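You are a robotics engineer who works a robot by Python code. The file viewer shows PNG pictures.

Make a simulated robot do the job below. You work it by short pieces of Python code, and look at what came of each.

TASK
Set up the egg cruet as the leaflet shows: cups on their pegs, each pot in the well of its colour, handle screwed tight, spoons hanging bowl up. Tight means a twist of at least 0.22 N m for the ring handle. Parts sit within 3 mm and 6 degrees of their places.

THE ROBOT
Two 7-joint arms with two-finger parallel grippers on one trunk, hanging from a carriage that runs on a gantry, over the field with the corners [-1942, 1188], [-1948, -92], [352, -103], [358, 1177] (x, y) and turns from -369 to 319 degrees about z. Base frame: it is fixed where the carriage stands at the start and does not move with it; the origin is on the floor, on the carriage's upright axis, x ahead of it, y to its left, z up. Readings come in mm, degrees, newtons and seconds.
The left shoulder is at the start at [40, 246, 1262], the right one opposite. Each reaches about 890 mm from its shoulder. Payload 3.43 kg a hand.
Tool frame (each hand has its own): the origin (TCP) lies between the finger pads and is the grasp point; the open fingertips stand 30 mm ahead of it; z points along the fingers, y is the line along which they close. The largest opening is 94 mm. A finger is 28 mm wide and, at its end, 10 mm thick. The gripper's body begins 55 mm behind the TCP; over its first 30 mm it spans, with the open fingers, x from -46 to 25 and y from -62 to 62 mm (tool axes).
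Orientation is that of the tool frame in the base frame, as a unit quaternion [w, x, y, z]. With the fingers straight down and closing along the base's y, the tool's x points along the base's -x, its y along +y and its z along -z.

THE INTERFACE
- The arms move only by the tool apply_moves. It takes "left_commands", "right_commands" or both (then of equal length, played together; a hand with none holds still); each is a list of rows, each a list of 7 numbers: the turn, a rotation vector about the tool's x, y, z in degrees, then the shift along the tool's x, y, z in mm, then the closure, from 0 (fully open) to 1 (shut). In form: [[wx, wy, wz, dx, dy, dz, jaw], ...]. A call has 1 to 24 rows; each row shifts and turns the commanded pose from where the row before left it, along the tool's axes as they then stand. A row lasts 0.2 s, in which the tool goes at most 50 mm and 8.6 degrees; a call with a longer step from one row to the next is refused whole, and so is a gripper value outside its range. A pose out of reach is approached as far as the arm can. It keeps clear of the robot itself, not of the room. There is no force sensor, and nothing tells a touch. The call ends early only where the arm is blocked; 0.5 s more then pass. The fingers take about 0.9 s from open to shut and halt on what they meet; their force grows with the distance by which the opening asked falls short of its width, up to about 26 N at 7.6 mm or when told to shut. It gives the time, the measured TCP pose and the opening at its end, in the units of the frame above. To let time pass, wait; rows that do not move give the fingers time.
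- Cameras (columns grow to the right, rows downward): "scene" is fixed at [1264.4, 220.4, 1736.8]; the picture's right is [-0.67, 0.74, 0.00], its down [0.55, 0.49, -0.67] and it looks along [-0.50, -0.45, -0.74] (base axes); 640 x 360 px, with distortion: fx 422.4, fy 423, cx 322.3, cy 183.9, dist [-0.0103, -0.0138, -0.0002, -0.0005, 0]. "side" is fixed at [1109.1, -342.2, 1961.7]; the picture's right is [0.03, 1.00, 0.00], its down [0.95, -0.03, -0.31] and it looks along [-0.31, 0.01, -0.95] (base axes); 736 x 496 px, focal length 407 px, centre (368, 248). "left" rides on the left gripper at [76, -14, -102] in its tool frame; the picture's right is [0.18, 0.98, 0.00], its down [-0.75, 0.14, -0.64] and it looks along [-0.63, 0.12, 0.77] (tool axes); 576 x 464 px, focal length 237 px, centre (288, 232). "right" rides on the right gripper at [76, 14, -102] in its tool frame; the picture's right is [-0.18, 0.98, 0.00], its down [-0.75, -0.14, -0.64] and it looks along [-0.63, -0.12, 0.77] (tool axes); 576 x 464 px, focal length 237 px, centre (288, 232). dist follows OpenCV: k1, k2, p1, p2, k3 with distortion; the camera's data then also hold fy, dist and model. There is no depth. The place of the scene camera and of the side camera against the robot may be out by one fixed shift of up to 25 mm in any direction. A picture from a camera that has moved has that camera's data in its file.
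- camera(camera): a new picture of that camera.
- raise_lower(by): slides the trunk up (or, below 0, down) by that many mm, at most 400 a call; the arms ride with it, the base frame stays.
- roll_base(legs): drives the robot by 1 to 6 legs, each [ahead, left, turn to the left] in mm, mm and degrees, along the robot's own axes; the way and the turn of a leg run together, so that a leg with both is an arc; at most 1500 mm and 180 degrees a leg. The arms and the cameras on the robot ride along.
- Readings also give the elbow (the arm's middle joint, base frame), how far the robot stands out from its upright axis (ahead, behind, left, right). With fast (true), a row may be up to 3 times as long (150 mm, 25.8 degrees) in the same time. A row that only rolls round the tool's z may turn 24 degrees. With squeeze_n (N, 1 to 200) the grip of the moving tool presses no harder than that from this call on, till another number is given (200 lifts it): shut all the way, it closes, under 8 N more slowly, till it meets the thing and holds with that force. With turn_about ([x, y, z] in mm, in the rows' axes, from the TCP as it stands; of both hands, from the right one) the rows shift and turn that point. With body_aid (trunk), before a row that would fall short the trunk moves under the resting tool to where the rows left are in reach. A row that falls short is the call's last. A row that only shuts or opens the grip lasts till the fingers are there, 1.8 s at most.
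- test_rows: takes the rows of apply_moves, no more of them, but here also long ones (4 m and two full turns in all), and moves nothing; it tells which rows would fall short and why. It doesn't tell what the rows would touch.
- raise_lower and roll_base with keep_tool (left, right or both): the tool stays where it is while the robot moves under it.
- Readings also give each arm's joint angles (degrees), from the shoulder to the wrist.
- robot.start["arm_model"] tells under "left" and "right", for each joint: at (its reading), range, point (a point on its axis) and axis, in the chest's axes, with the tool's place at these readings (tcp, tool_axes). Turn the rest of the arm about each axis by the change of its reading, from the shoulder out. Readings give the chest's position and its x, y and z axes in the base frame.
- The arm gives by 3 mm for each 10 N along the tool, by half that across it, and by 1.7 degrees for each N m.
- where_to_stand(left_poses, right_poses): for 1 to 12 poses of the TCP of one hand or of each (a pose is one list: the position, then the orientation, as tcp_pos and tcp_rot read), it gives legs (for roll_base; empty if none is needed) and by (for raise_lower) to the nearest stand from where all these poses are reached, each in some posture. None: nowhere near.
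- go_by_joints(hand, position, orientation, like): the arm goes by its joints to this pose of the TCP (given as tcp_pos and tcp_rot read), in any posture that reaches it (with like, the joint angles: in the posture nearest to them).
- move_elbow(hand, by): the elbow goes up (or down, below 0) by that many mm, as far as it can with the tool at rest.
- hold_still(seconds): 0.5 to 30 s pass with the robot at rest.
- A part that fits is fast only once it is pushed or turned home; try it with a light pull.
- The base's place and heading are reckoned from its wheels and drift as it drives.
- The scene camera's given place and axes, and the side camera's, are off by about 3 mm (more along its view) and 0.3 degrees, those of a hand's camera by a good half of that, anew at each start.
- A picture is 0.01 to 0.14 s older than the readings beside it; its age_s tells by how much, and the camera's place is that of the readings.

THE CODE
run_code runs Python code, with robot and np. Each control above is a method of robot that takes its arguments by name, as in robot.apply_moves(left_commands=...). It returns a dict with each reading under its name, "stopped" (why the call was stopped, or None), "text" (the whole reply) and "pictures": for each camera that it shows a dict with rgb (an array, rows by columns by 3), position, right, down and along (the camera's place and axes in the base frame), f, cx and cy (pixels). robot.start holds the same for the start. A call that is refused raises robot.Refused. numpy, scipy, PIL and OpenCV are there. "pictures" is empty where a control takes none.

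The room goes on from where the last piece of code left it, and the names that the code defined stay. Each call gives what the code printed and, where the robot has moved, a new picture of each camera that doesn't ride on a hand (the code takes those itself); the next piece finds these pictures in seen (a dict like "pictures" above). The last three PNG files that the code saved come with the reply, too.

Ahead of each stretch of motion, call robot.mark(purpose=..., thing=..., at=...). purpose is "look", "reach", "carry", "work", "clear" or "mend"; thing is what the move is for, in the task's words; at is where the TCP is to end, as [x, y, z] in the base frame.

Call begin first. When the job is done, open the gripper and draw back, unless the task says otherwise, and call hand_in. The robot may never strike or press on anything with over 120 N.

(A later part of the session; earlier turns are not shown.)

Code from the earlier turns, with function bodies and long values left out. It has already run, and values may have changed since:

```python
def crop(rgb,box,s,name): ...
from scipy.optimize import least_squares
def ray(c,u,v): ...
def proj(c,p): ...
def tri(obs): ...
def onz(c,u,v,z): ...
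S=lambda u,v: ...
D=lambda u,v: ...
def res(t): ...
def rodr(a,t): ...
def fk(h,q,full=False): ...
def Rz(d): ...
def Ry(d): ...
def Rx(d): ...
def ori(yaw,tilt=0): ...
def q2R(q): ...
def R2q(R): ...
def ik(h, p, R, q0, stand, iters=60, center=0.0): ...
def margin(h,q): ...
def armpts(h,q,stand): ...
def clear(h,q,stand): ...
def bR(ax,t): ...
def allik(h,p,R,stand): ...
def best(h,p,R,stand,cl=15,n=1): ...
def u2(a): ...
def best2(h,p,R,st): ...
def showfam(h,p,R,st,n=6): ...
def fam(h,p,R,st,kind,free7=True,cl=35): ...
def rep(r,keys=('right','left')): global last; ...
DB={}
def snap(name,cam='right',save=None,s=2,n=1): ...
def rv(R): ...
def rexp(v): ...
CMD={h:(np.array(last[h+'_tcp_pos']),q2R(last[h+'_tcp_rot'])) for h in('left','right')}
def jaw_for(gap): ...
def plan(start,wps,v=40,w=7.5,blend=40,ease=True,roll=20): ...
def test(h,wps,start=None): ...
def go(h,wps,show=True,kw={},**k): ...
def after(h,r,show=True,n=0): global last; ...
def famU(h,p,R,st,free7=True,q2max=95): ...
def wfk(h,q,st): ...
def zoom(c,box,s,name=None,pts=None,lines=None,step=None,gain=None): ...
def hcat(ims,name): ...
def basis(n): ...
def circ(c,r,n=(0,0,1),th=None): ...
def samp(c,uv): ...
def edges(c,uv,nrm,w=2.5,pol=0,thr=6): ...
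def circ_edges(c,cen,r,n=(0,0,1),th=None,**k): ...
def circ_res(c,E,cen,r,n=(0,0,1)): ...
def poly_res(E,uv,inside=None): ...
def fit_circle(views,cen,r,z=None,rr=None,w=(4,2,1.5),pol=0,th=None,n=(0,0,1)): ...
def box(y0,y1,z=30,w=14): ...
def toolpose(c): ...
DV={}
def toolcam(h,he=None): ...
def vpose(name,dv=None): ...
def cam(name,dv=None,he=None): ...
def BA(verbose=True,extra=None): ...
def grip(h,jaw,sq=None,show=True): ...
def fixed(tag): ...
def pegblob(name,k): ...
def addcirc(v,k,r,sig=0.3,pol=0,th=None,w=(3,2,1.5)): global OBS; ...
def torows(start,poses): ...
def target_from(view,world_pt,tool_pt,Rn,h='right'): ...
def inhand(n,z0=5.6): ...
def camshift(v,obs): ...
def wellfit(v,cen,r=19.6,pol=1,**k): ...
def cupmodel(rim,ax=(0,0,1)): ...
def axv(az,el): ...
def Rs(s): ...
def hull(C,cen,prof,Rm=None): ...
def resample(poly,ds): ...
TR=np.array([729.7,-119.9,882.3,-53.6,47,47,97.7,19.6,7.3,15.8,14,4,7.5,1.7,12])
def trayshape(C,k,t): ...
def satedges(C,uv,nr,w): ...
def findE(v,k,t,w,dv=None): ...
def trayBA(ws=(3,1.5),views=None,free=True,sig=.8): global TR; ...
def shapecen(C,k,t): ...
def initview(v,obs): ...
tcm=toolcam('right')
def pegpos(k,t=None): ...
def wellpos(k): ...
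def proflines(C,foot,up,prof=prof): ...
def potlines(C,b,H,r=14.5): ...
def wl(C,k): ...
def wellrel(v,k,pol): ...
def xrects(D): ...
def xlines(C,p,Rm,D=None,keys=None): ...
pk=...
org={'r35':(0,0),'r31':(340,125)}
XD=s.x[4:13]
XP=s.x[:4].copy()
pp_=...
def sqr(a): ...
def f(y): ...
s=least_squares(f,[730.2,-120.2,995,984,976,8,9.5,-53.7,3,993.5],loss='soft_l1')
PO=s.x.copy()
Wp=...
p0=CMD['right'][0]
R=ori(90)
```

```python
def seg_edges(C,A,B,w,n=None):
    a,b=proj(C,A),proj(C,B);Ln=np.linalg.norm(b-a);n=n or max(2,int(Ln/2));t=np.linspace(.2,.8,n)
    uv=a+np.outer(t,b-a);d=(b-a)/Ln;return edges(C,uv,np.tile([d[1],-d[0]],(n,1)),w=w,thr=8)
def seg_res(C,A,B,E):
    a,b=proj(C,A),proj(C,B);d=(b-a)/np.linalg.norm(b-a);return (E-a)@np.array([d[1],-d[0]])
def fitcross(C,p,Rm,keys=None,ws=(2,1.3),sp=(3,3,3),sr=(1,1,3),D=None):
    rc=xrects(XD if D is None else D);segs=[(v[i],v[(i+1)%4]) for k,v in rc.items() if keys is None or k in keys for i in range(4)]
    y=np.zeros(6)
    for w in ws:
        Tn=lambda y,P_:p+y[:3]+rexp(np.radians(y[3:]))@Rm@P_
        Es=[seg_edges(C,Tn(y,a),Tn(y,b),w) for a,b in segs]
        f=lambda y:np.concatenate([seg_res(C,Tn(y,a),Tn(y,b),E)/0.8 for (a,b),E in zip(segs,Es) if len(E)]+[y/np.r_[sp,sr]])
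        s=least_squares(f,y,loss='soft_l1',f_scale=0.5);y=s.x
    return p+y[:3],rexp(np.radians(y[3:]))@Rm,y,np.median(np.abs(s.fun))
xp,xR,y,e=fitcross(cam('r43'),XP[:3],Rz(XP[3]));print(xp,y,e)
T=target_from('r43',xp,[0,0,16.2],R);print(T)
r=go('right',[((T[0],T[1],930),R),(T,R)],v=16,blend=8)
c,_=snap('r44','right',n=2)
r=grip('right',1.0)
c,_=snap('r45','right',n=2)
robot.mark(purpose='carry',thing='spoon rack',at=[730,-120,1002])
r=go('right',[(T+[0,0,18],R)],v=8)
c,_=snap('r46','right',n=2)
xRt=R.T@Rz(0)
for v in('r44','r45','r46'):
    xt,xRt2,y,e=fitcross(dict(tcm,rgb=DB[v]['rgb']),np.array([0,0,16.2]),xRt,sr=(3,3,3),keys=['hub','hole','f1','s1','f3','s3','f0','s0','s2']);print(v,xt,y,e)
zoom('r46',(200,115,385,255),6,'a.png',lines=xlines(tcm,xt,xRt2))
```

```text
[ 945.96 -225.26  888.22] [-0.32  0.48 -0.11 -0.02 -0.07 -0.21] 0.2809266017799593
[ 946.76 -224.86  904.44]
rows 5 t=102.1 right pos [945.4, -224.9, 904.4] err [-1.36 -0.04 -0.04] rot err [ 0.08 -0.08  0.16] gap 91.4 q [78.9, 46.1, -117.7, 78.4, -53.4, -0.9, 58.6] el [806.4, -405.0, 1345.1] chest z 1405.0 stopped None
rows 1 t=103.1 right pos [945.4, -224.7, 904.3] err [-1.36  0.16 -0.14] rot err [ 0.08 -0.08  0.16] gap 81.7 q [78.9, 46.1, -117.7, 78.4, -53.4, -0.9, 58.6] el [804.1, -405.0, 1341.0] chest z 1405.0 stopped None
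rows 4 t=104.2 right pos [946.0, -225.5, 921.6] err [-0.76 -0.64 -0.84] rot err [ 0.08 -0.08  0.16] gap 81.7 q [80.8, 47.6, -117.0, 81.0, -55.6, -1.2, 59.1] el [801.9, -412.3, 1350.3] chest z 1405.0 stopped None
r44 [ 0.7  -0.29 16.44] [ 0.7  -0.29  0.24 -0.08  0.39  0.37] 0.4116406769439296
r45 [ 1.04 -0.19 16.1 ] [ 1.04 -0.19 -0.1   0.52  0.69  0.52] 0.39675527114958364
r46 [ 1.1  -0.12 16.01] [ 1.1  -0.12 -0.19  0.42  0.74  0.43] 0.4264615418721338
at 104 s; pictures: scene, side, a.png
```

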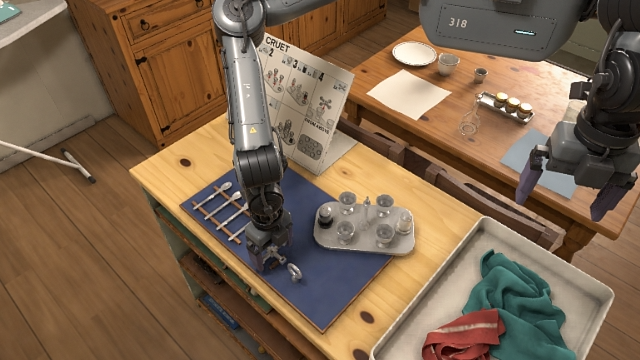

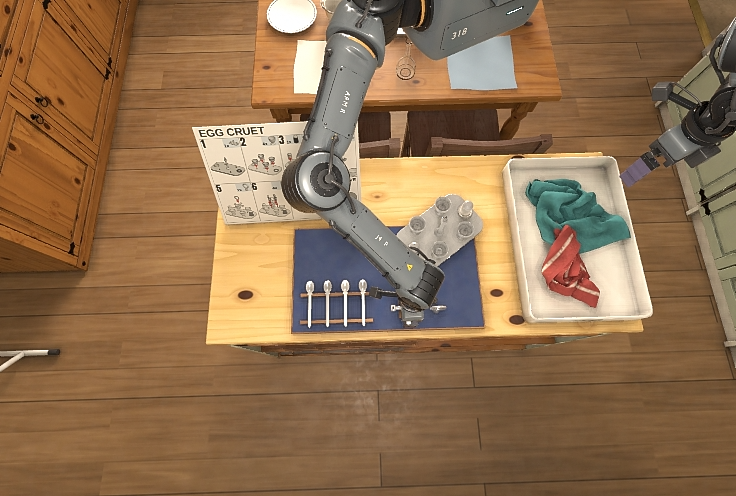

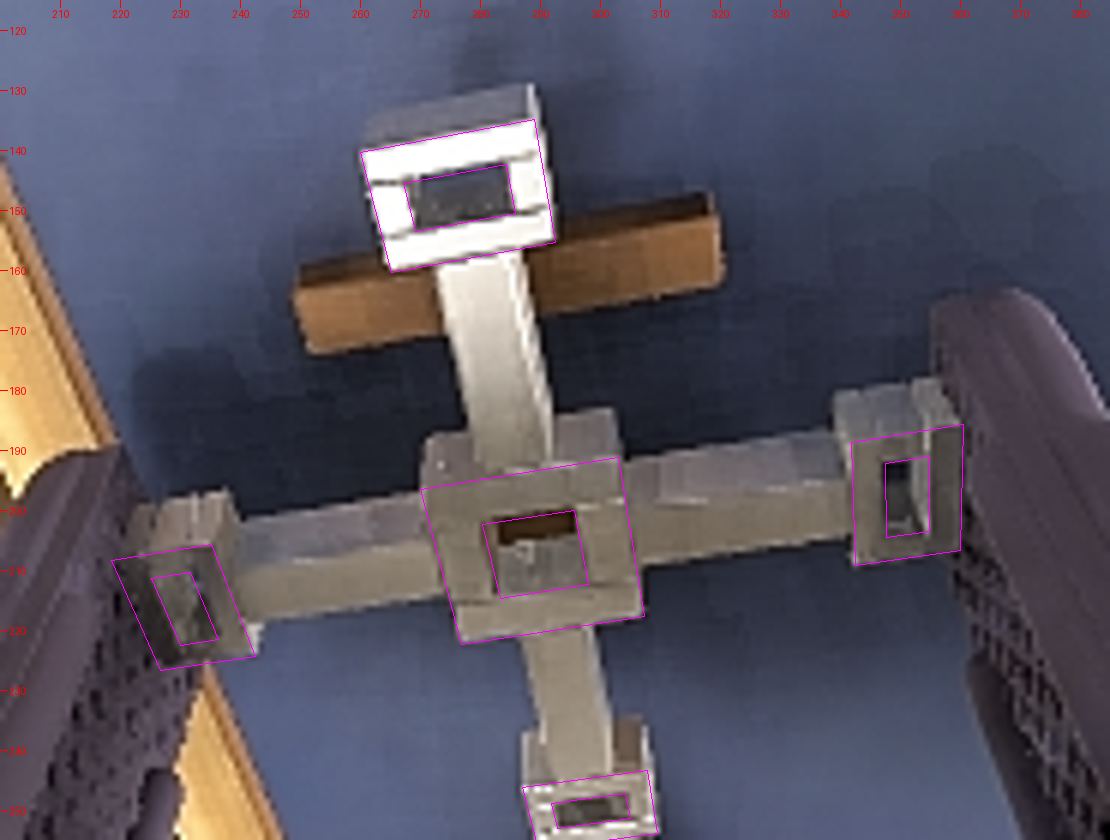

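```python
R=ori(TR[3]+180-0.4);post=np.array([729.95,-120.25,997.0])
Th=post-R@[13,16,0]+[0,0,34]
r=go('right',[((944,-227,990),ori(92)),((830,-190,1040),ori(115)),(Th,R)],v=36,blend=35)
c,_=snap('r47','right','a.png',n=2)
def postlines(C,c=None,yaw=None):
    c=np.array([PO[0],PO[1]]) if c is None else c;yaw=TR[3] if yaw is None else yaw
    return [proj(C,circ([*c,997],1.9)),proj(C,circ([*c,995.6],2.95)),proj(C,circ([*c,976.4],8.45))]+[proj(C,sqr(7.3)@Rz(yaw).T+[*c,z]) for z in(984.4,976.4)]
xt,xRt2,y,e=fitcross(dict(tcm,rgb=c['rgb']),xt,xRt2,sr=(1,1,1),sp=(1,1,1));print(xt,y,e)
hcat([zoom('r47',(270,135,350,225),8,gain=1),zoom('r47',(270,135,350,225),8,gain=1,lines=postlines(cam('r47'))+xlines(tcm,xt,xRt2))],'b.png')
```

```text
rows 11 t=106.9 right pos [733.2, -101.0, 1030.3] err [-2.08 -0.67 -0.7 ] rot err [0.36 0.2  0.16] gap 81.7 q [91.2, 38.2, -113.6, 123.6, -69.8, -11.5, 71.8] el [821.5, -357.0, 1400.5] chest z 1404.8 stopped None
[ 0.98 -0.22 16.28] [-0.12 -0.1   0.27 -0.36 -0.08 -0.02] 0.40541062568908737
at 107 s; pictures: scene, side, a.png, b.png
```

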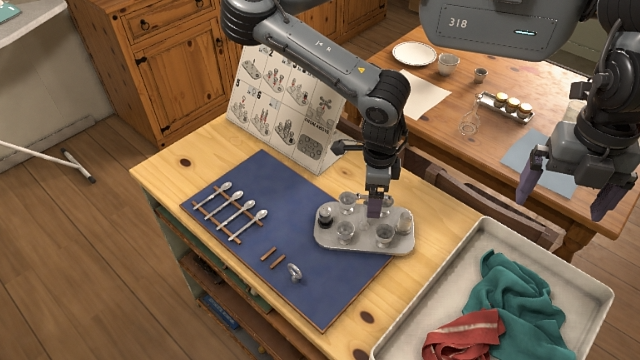

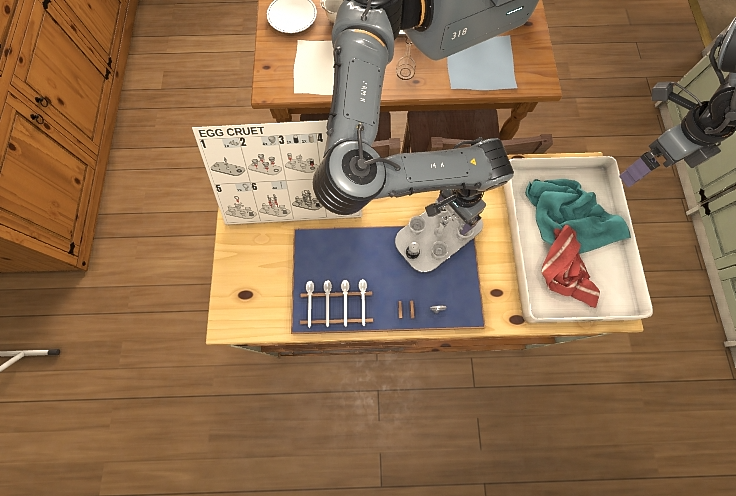

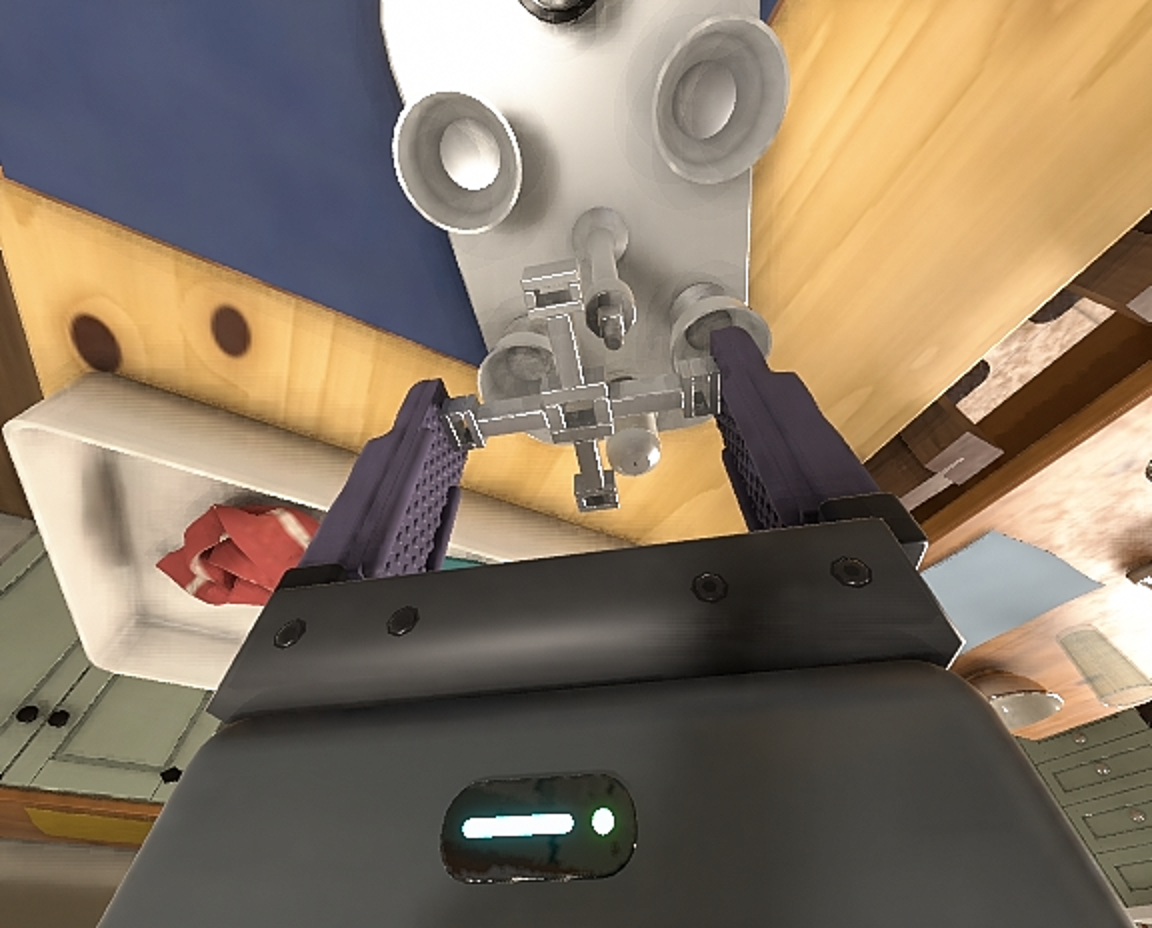

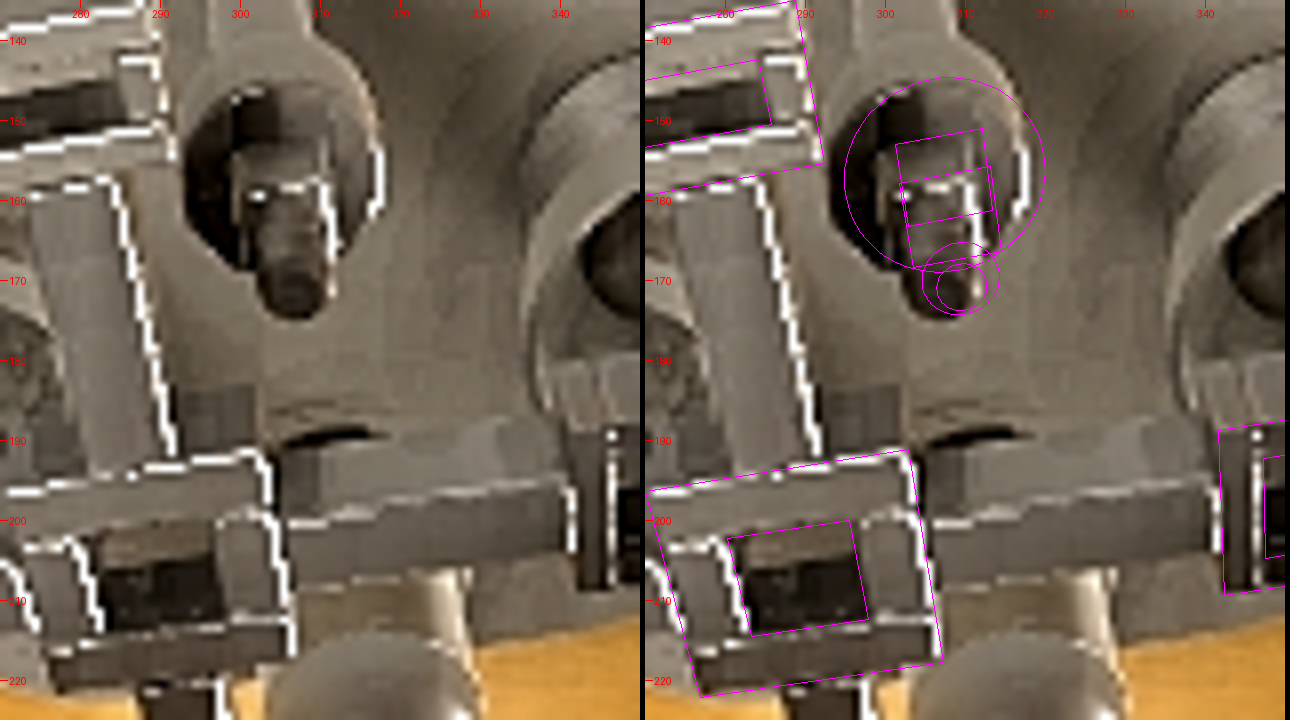

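```python
def regview(v,circs,pts=(),sig=2.0,ws=(2.5,1.5),dv0=None,sr=.15):
    """circs: (centre,r,pol,th); pts:(P,u,v,sigma)"""
    dv=(DV.get(v,np.zeros(6)) if dv0 is None else np.array(dv0,float)).copy()
    pr=np.r_[sig,sig,sig,sr,sr,sr]
    if pts:
        s=least_squares(lambda d:np.concatenate([(proj(cam(v,d),P_)-[a,b])/sg for P_,a,b,sg in pts]+[d/pr]),dv);dv=s.x
    for w in ws:
        C=cam(v,dv);Es=[circ_edges(C,c_,r_,w=w,pol=pol,th=th) for c_,r_,pol,th in circs]
        def f(d):
            C=cam(v,d)
            return np.concatenate([circ_res(C,E,c_,r_)/1.0 for (c_,r_,_,_),E in zip(circs,Es) if len(E)]+[(proj(C,P_)-[a,b])/sg for P_,a,b,sg in pts]+[d/pr])
        s=least_squares(f,dv,loss='soft_l1',f_scale=0.5);dv=s.x
    DV[v]=dv;print(v,'dv',dv,[round(float(np.median(np.abs(circ_res(cam(v),E,c_,r_)))),2) for (c_,r_,_,_),E in zip(circs,Es) if len(E)],[np.round(proj(cam(v),P_)-[a,b],1).tolist() for P_,a,b,_ in pts])
    return Es
pc2=np.array([PO[0],PO[1]])
cs=[([*pc2,976.4],8.45,0,None),(TR[:3],13.94,0,None),(pegpos('D')+[0,0,48.2],22.5,0,None),(pegpos('B')+[0,0,48.2],22.5,0,None)]
Es=regview('r47',cs,[([*pc2,997],307,171.7,.3)])
C=cam('r47')
zoom('r47',(190,0,400,250),4.5,'a.png',lines=postlines(C)+[proj(C,circ(c_,r_)) for c_,r_,_,_ in cs],pts=[proj(C,wellpos('W')+[0,0,57])])
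xb=xt+[0,0,9.2]
T=target_from('r47',[*pc2,976.4],xb,R);print(T,CMD['right'][0]);print('rack yaw',np.degrees(np.arctan2(*(vpose('r47')[1]@xRt2)[[1,0],0])),TR[3]+90)
```

```text
r47 dv [-1.32 -1.29  0.65  0.03 -0.18  0.38] [0.54, 0.2, 0.31, 0.53] [[-0.0, -0.2]]
[ 731.6  -117.52 1001.16] [ 735.28 -100.33 1031.  ]
rack yaw 35.9833882063429 36.33636557788605
at 107 s; pictures: a.png
```

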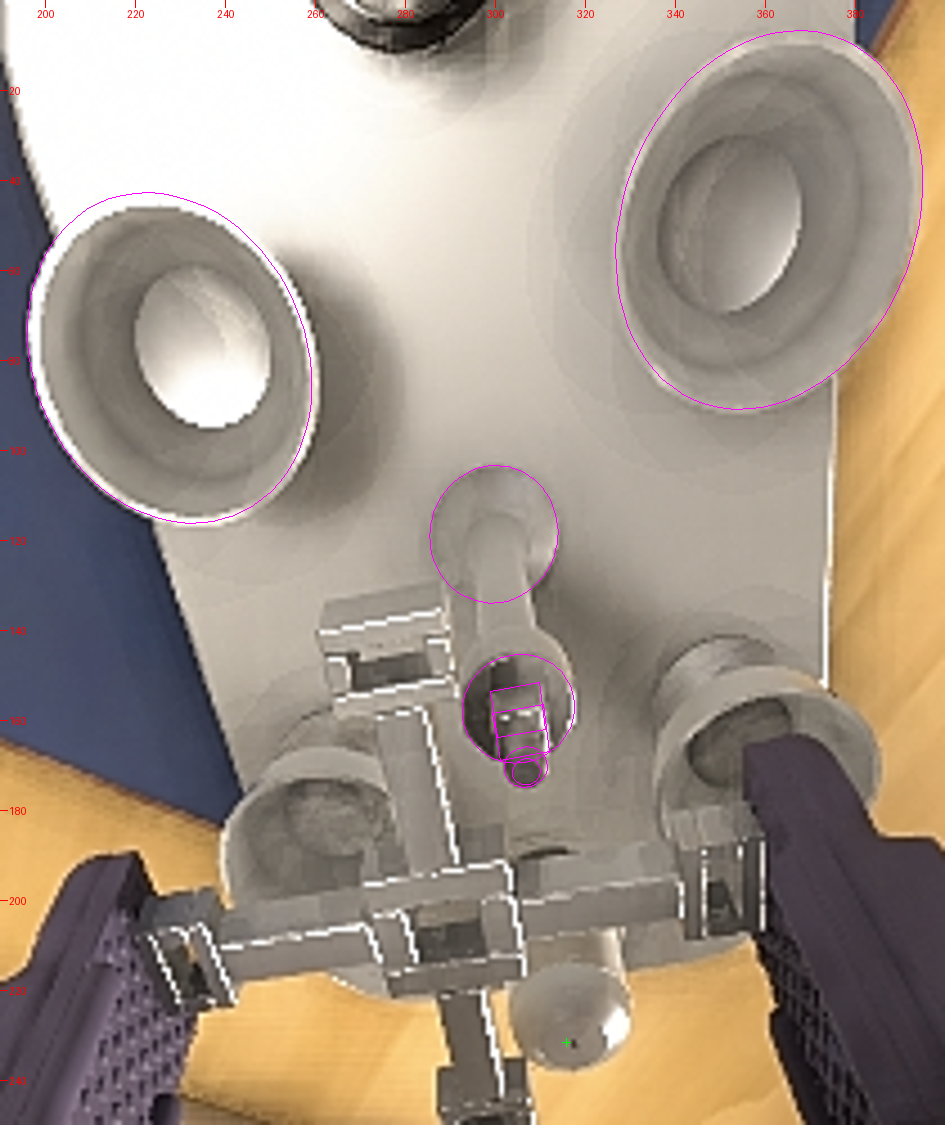

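```python
R=Rz(0.3)@R
T=target_from('r47',[*pc2,976.4],xb,R)
r=go('right',[(T+[0,0,28],R),(T+[0,0,11.5],R)],v=8,blend=3)
c,_=snap('r48','right',n=3)
xt,xRt2,y,e=fitcross(dict(tcm,rgb=c['rgb']),xt,xRt2,sr=(1,1,1),sp=(1,1,1));print(xt,y,e)
hcat([zoom('r48',(265,180,315,230),13,gain=1),zoom('r48',(265,180,315,230),13,gain=1,lines=xlines(tcm,xt,xRt2)+[proj(tcm,circ(xt,1.9))])],'b.png')
```

```text
rows 6 t=108.3 right pos [730.4, -118.2, 1012.5] err [-1.2  -0.68 -0.16] rot err [-0.05 -0.1  -0.14] gap 81.7 q [89.0, 40.0, -115.2, 124.0, -68.7, -14.8, 70.1] el [820.8, -362.9, 1385.1] chest z 1404.9 stopped None
[ 0.9  -0.2  16.41] [-0.08  0.02  0.13  0.19 -0.18  0.09] 0.4327828830020911
at 108 s; pictures: scene, side, b.png
```

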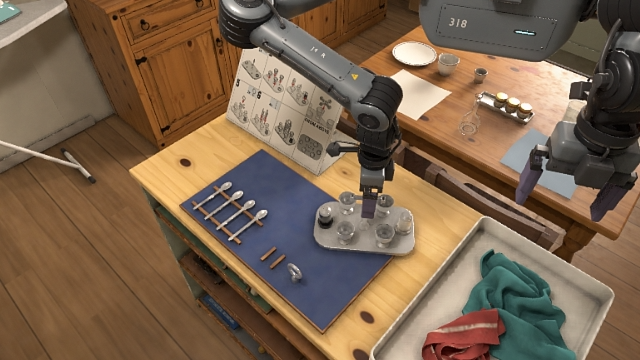

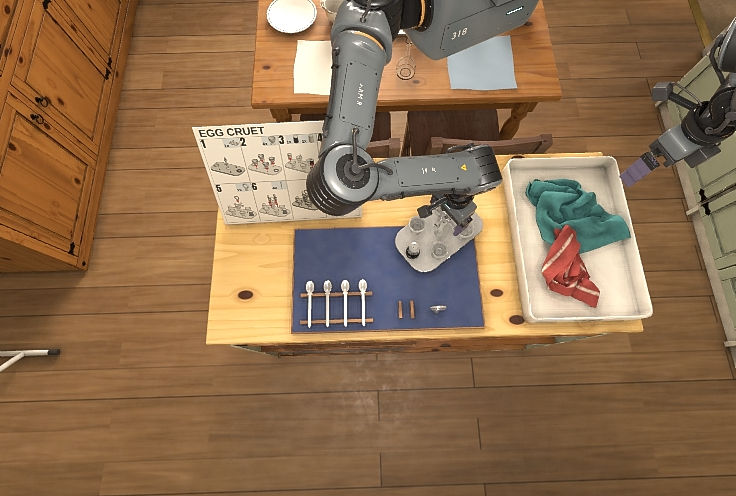

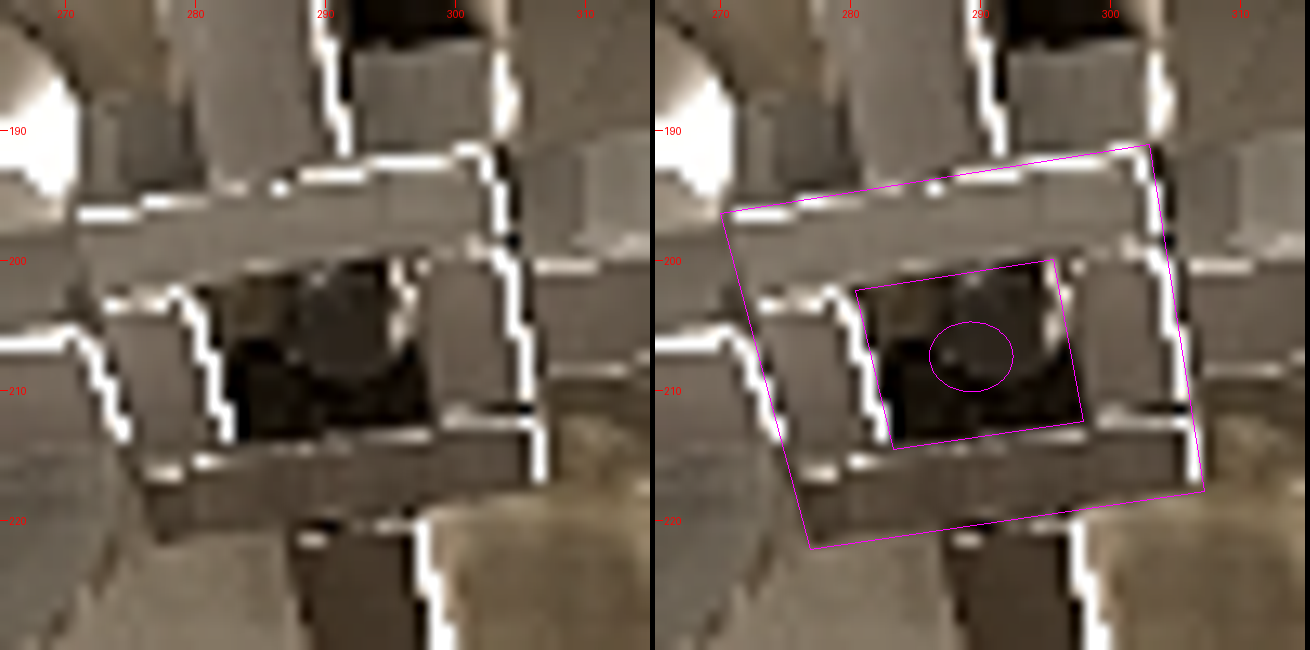

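```python
p0=CMD['right'][0]
r=go('right',[(p0+R@[0.6,1.3,1.5],R)],v=2)
c,_=snap('r49','right',n=3)
hcat([zoom('r49',(265,180,315,230),13,gain=1),zoom('r49',(265,180,315,230),13,gain=1,lines=xlines(tcm,xt,xRt2)+[proj(tcm,circ(xt-[0,0,1.2],1.9)),proj(tcm,circ(xt+[0,0,.2],2.95))])],'b.png')
```

```text
rows 3 t=109.0 right pos [728.7, -117.8, 1011.1] err [-2.21  0.97 -0.06] rot err [-0.05 -0.1  -0.14] gap 81.7 q [88.8, 40.1, -115.3, 124.0, -68.5, -15.1, 70.0] el [819.4, -364.5, 1383.3] chest z 1404.8 stopped None
at 109 s; pictures: scene, side, b.png
```

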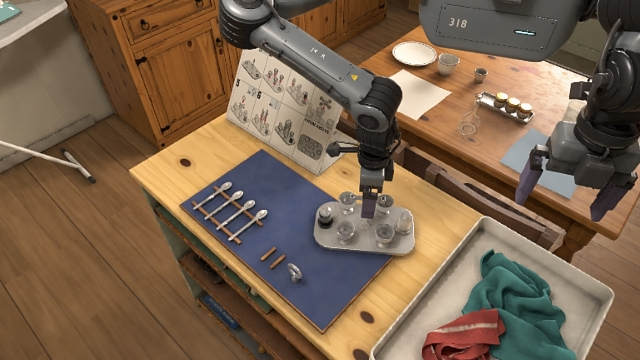

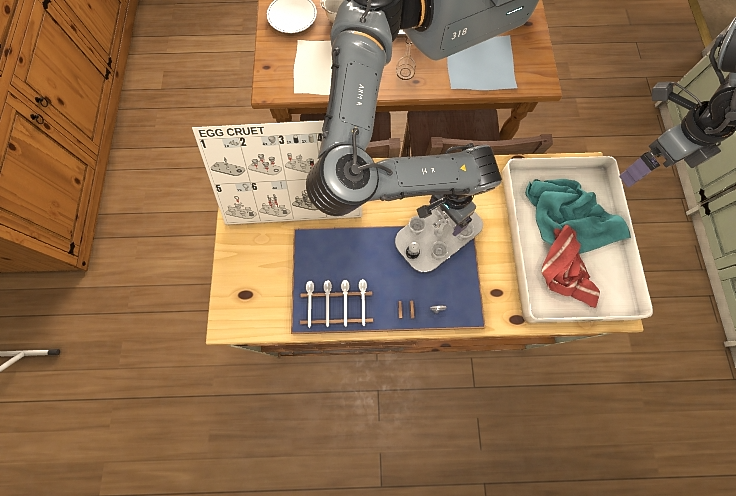

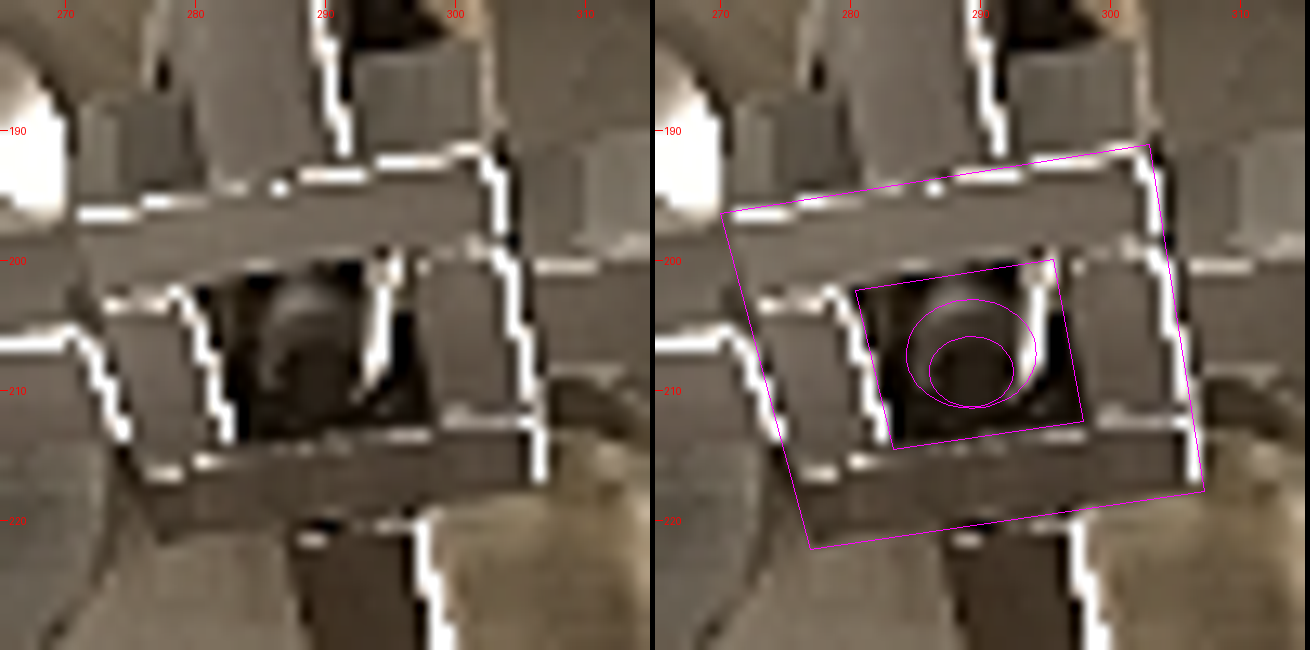

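```python
p0=CMD['right'][0]
r=go('right',[(p0+[0,0,-6],R)],v=3)
c,_=snap('r50','right',n=2)
dz=(r['right_tcp_pos'][2]+c['position'][2]-102)/2-CMD['right'][0][2];print('dz',dz)
if dz<1.6:
    r=go('right',[(p0+[0,0,-11.5],R)],v=3)
    c,_=snap('r51','right',n=2);c['contact']=True
    hcat([zoom(v,(265,180,315,240),9,gain=1,lines=[proj(tcm,circ(xt-[0,0,h],1.9))]) for v,h in(('r50',7.2),('r51',11.4))],'b.png')
    zoom('r51',(190,60,400,280),4.5,'a.png')
else: zoom('r50',(265,180,315,240),12,'b.png',gain=1)
```

```text
rows 4 t=110.0 right pos [729.5, -119.4, 1005.3] err [-1.41 -0.63  0.14] rot err [-0.05 -0.1  -0.14] gap 81.7 q [88.0, 40.0, -115.6, 123.4, -68.0, -15.8, 69.5] el [820.8, -364.0, 1384.1] chest z 1404.8 stopped None
dz 0.4426030934150731
rows 4 t=110.9 right pos [729.9, -119.0, 1001.3] err [-1.01 -0.23  1.64] rot err [ 0.05 -0.15 -0.14] gap 81.7 q [87.5, 39.9, -115.8, 123.0, -67.6, -16.2, 69.1] el [818.9, -364.3, 1377.9] chest z 1404.9 stopped None
at 111 s; pictures: scene, side, b.png, a.png
```

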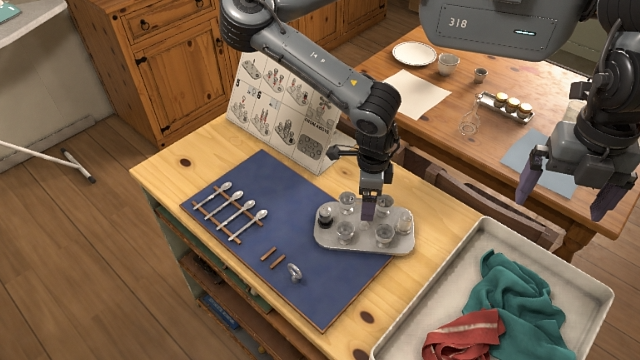

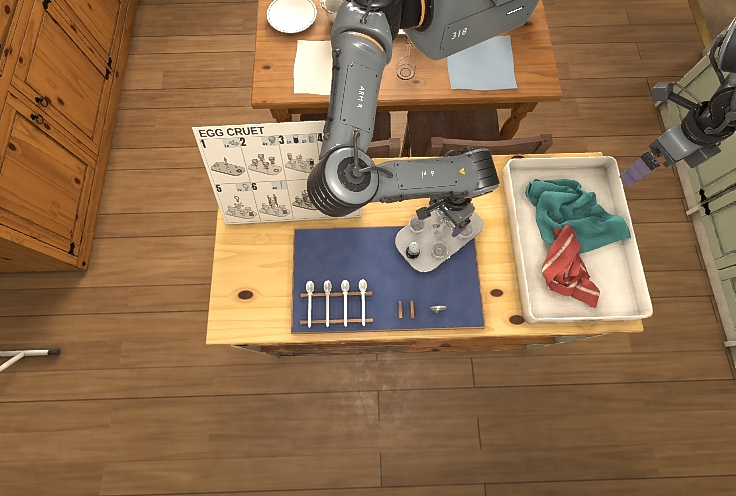

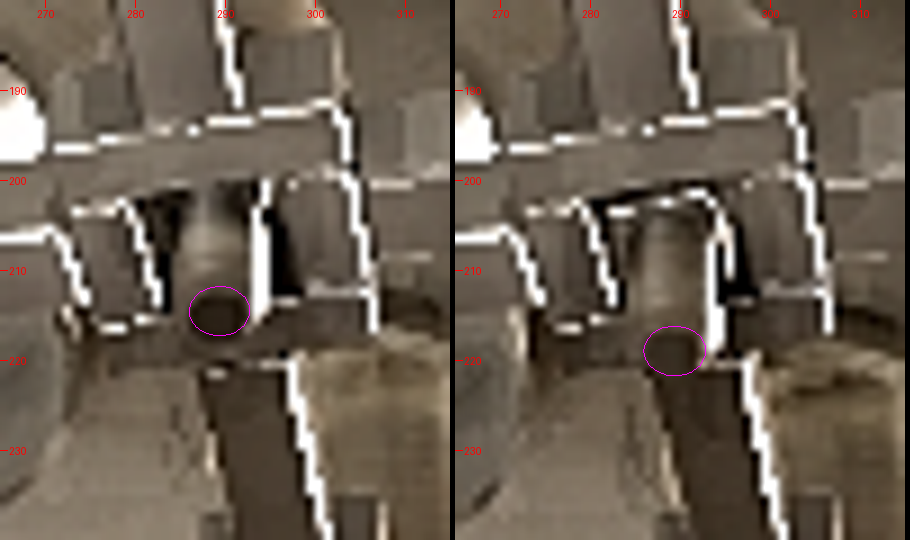

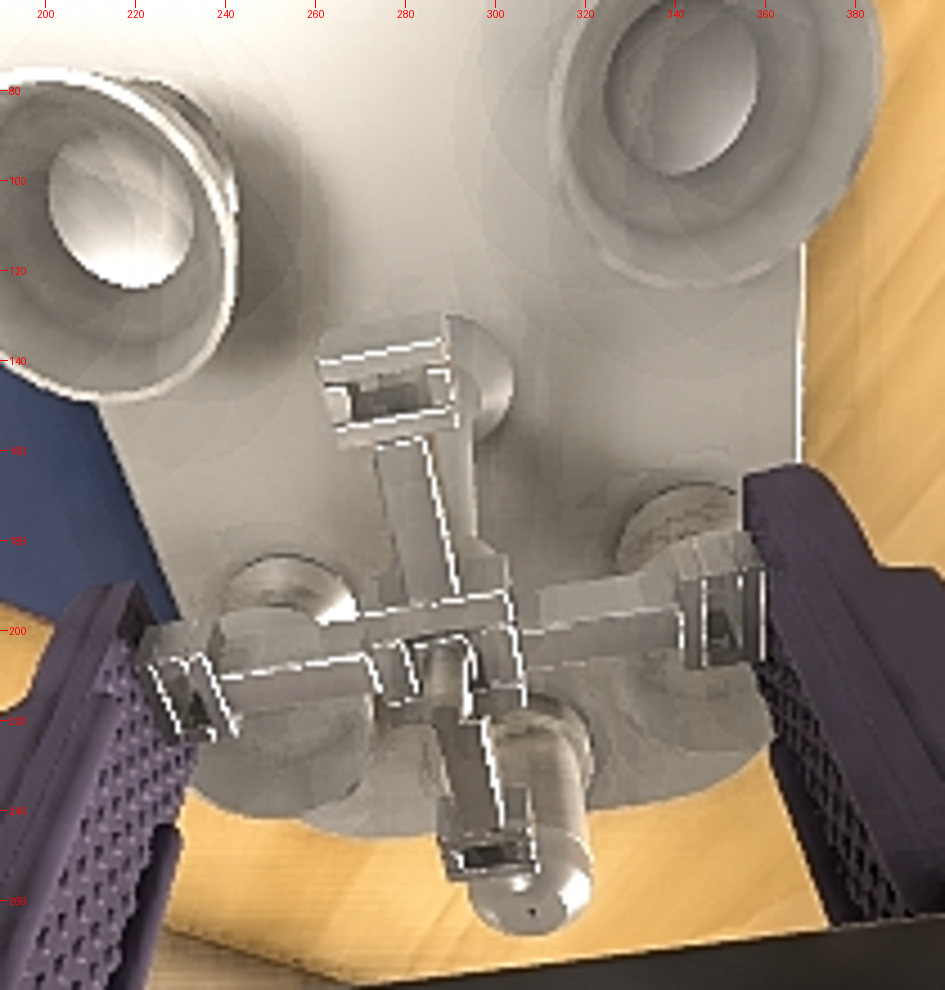

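```python
robot.mark(purpose='clear',thing='spoon rack',at=[735,-122,1050])
r=grip('right',0.0)
c,_=snap('r52','right',n=2)
hcat([zoom('r35',(25,140,115,215),7.5),zoom('r16',(485,170,576,245),7.5)],'a.png')
hcat([zoom('r43',(280,222,320,282),10),zoom('r46',(280,222,330,282),10),zoom('r45',(280,222,330,282),10)],'b.png')
```

```text
rows 1 t=111.7 right pos [730.2, -118.8, 1000.1] err [-0.71 -0.03  0.44] rot err [ 0.05 -0.15 -0.24] gap 94.0 q [87.3, 39.8, -115.9, 122.8, -67.4, -16.4, 68.9] el [821.4, -367.1, 1377.8] chest z 1404.8 stopped None
at 112 s; pictures: scene, side, a.png, b.png
```

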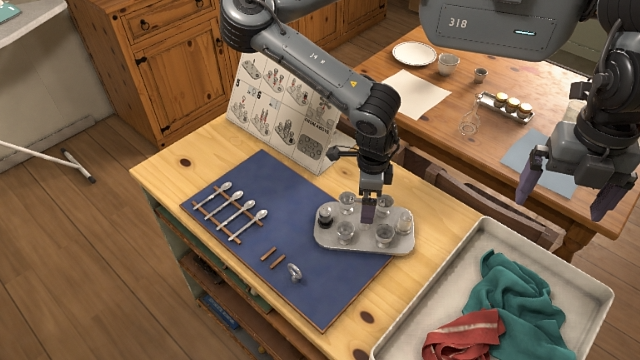

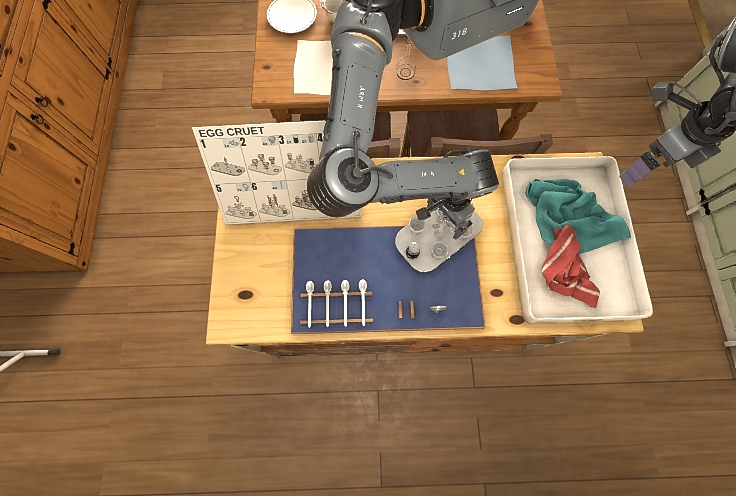

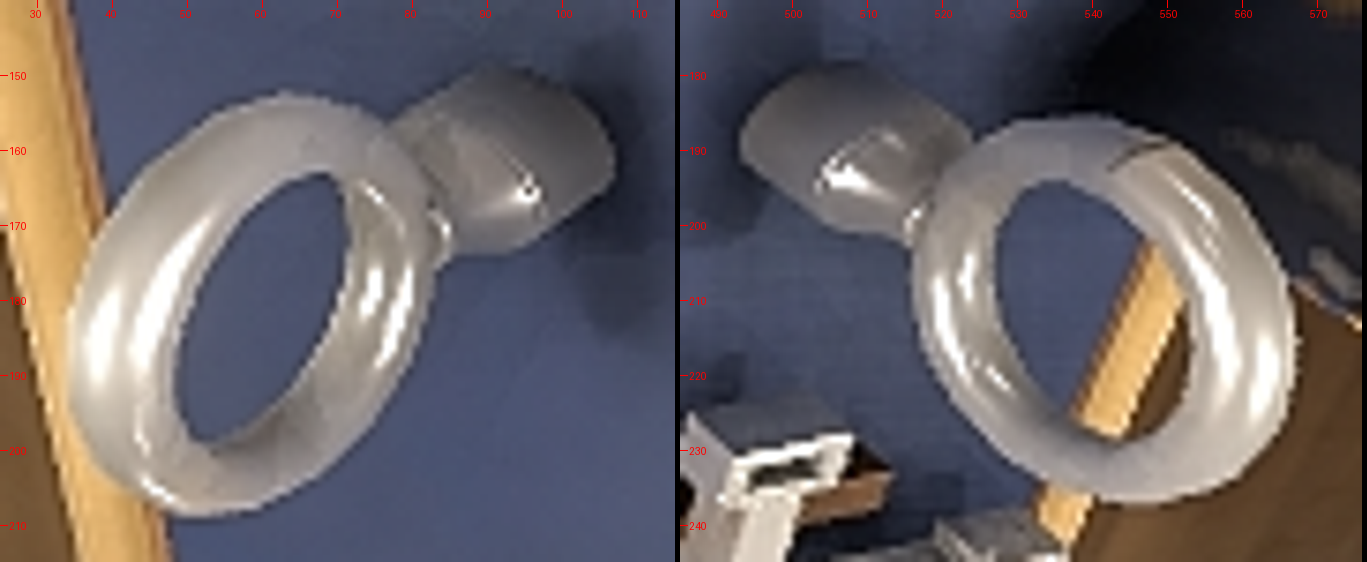

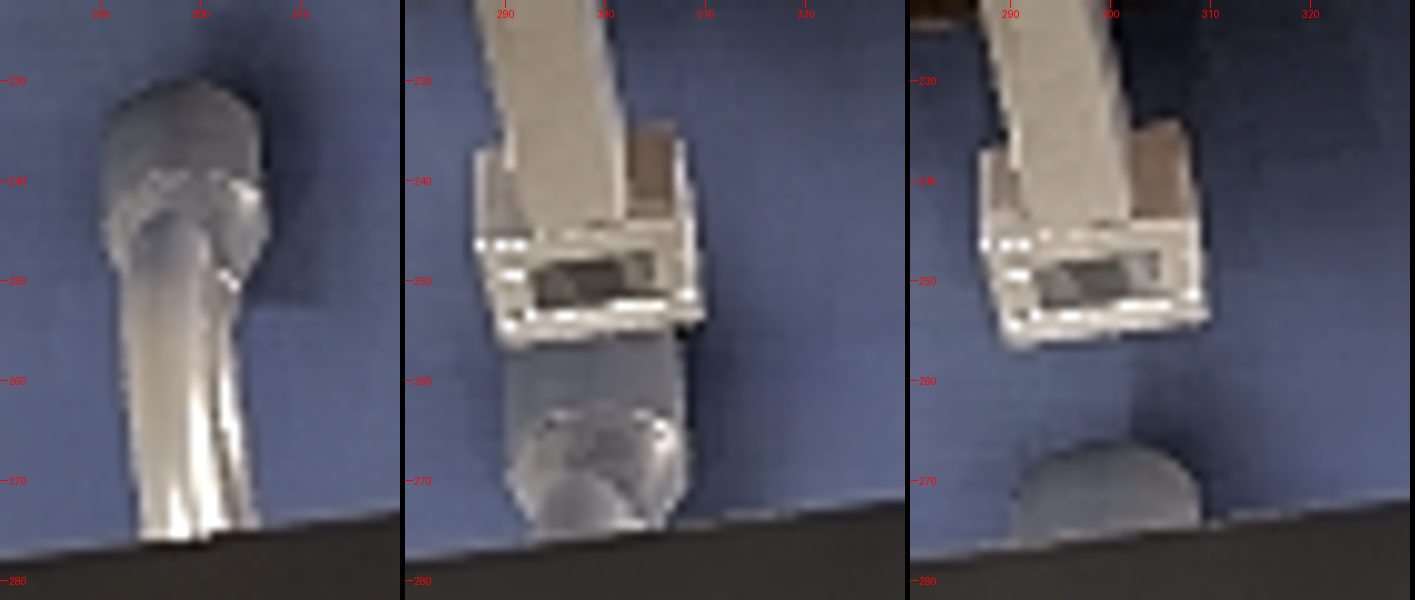

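```python
def tor_res(C,E,cen,Rm,RR,rr):
    # ring lies in the local x-z plane, axis local y
    th=np.radians(np.arange(0,360,1.));Q=cen+(np.c_[np.cos(th),0*th,np.sin(th)]*RR)@Rm.T;o=[]
    for u,v in E:
        oo,d=ray(C,u,v);w=Q-oo;t=w@d;dist=np.sqrt(np.maximum((w*w).sum(1)-t*t,0));i=dist.argmin();o.append((dist[i]-rr)*237/t[i])
    return np.array(o)
U=lambda l,o,s,dx=0:(np.array(l,float)-[dx,0])/s+o
TE={'r35':U([(290,93),(200,120),(120,200),(72,300),(72,400),(110,475),(190,517),(280,503),(360,440),(415,350),(432,285),(325,172),(270,190),(215,260),(178,340),(175,405),(205,443),(270,405),(325,330),(350,250)],(25,140),7.5),
'r16':U([(1100,117),(1020,125),(913,260),(930,360),(990,440),(1080,490),(1160,503),(1240,475),(1285,410),(1297,340),(1275,250),(1210,160),(1055,178),(1010,200),(995,260),(1010,340),(1060,410),(1120,440),(1170,415),(1190,350),(1180,270),(1120,205)],(485,170),7.5,680),
'r31':U([(97,725),(130,660),(200,610),(410,612),(458,675),(440,750),(360,808),(260,828),(150,805),(157,722),(200,670),(300,650),(370,660),(398,688),(360,735),(260,765),(185,755)],(255,115),7.5),
'r43':U([(120,330),(140,530),(238,330),(257,520)],(280,222),10)}
SE={'r35':U([(490,67),(540,76),(590,108),(615,155),(600,195),(540,235),(440,92)],(25,140),7.5),'r16':U([(740,135),(760,95),(800,68),(850,62),(900,80),(770,175),(830,220)],(485,170),7.5,680),'r43':U([(195,80),(140,100),(105,150),(250,115),(265,170),(107,220)],(280,222),10),'r31':U([(210,560),(333,550)],(255,115),7.5)}
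vs=list(TE)
def f(y):
    o=[y[8:]/0.7]
    for i,v in enumerate(vs):
        C=cam(v,DV.get(v,np.zeros(6))+np.r_[y[8+3*i:11+3*i],0,0,0])
        o+=[tor_res(C,TE[v],y[:3],Rz(y[3]),y[4],y[5])/.5,poly_res(SE[v],hull(C,np.array([y[0],y[1],y[6]]),[(y[7],0),(y[7],15)]))/.5]
    return np.concatenate(o)
s=least_squares(f,np.r_[949,-149,910,90,18.5,3.7,871.7,7.5,np.zeros(12)],loss='soft_l1',diff_step=None,jac='3-point');print(s.x,np.abs(s.fun).mean());RG=s.x[:8].copy()
Wp=[((731,-119,1050),ori(126.3)),((830,-135,1040),ori(195)),((949,-149,985),ori(270)),((949,-149,924),ori(270)),((949,-149,1000),ori(275)),((800,-130,1060),ori(330)),((730,-120,1055),ori(352)),((730,-120,1040),ori(352)),((730,-120,1040),ori(270)),((730,-120,1040),ori(180)),((730,-120,1040),ori(90)),((730,-120,1040),ori(32))]
print(test('right',Wp))
```

```text
[ 951.19 -145.97  912.46   89.53   17.89    3.49  870.25    7.9    -0.02   -0.12   -0.06    0.34    0.06    0.53   -0.28    0.43   -0.03   -0.03
   -0.34   -0.38] 0.4471349544736585
every row is in reach
at 112 s; pictures: scene, side
```

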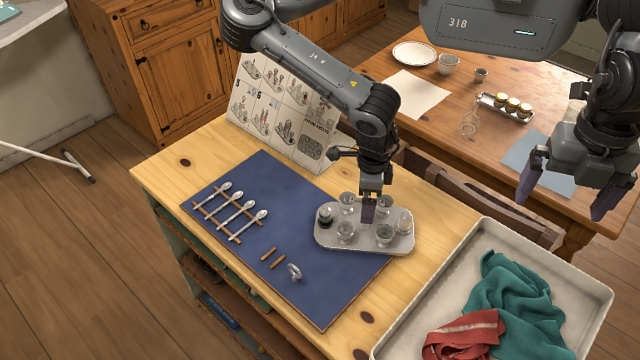

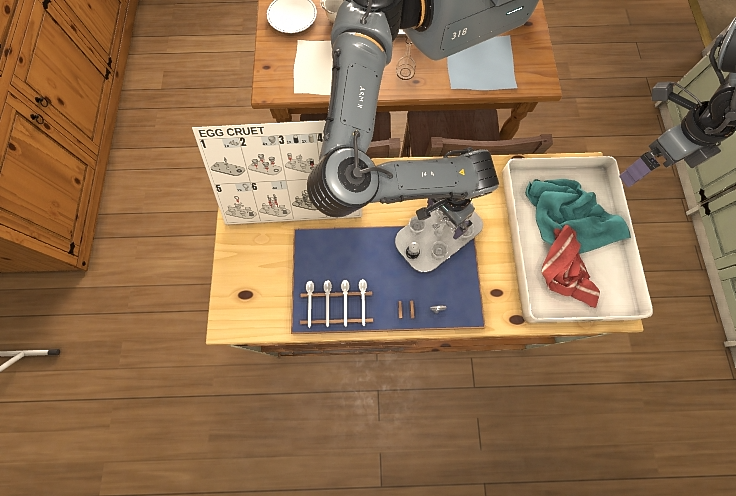

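```python
p0=CMD['right'][0];R=ori(269.5)
robot.mark(purpose='reach',thing='ring handle',at=[951,-146,926])
r=go('right',[((p0[0],p0[1],1048),ori(126.3),0.0),((850,-135,1040),ori(200),jaw_for(50)),((951.2,-146,978),R,jaw_for(34))],v=40,w=8.2,blend=22)
c,_=snap('r53','right','a.png',n=2)
def ringlines(C,cen,Rm,up=np.array([0,0,1.])):
    ny=Rm[:,1];b=cen-40.8*up
    return [proj(C,circ(cen+s*3.5*ny,17.9,ny)) for s in(-1,1)]+[proj(C,circ(cen,21.4,ny)),proj(C,circ(b,7.9,up)),proj(C,circ(b+14*up,7.9,up))]
hcat([zoom('r53',(260,120,320,220),9),zoom('r53',(260,120,320,220),9,lines=ringlines(cam('r53'),RG[:3],Rz(RG[3])))],'b.png')
```

```text
rows 24 t=117.1 right pos [949.1, -145.7, 979.5] err [-2.1  0.3  1.5] rot err [ 0.    0.   -0.15] gap 33.9 q [93.0, 37.1, -126.1, 82.7, -56.3, 6.5, -107.7] el [823.9, -350.0, 1399.6] chest z 1402.9 stopped None
at 117 s; pictures: scene, side, a.png, b.png
```

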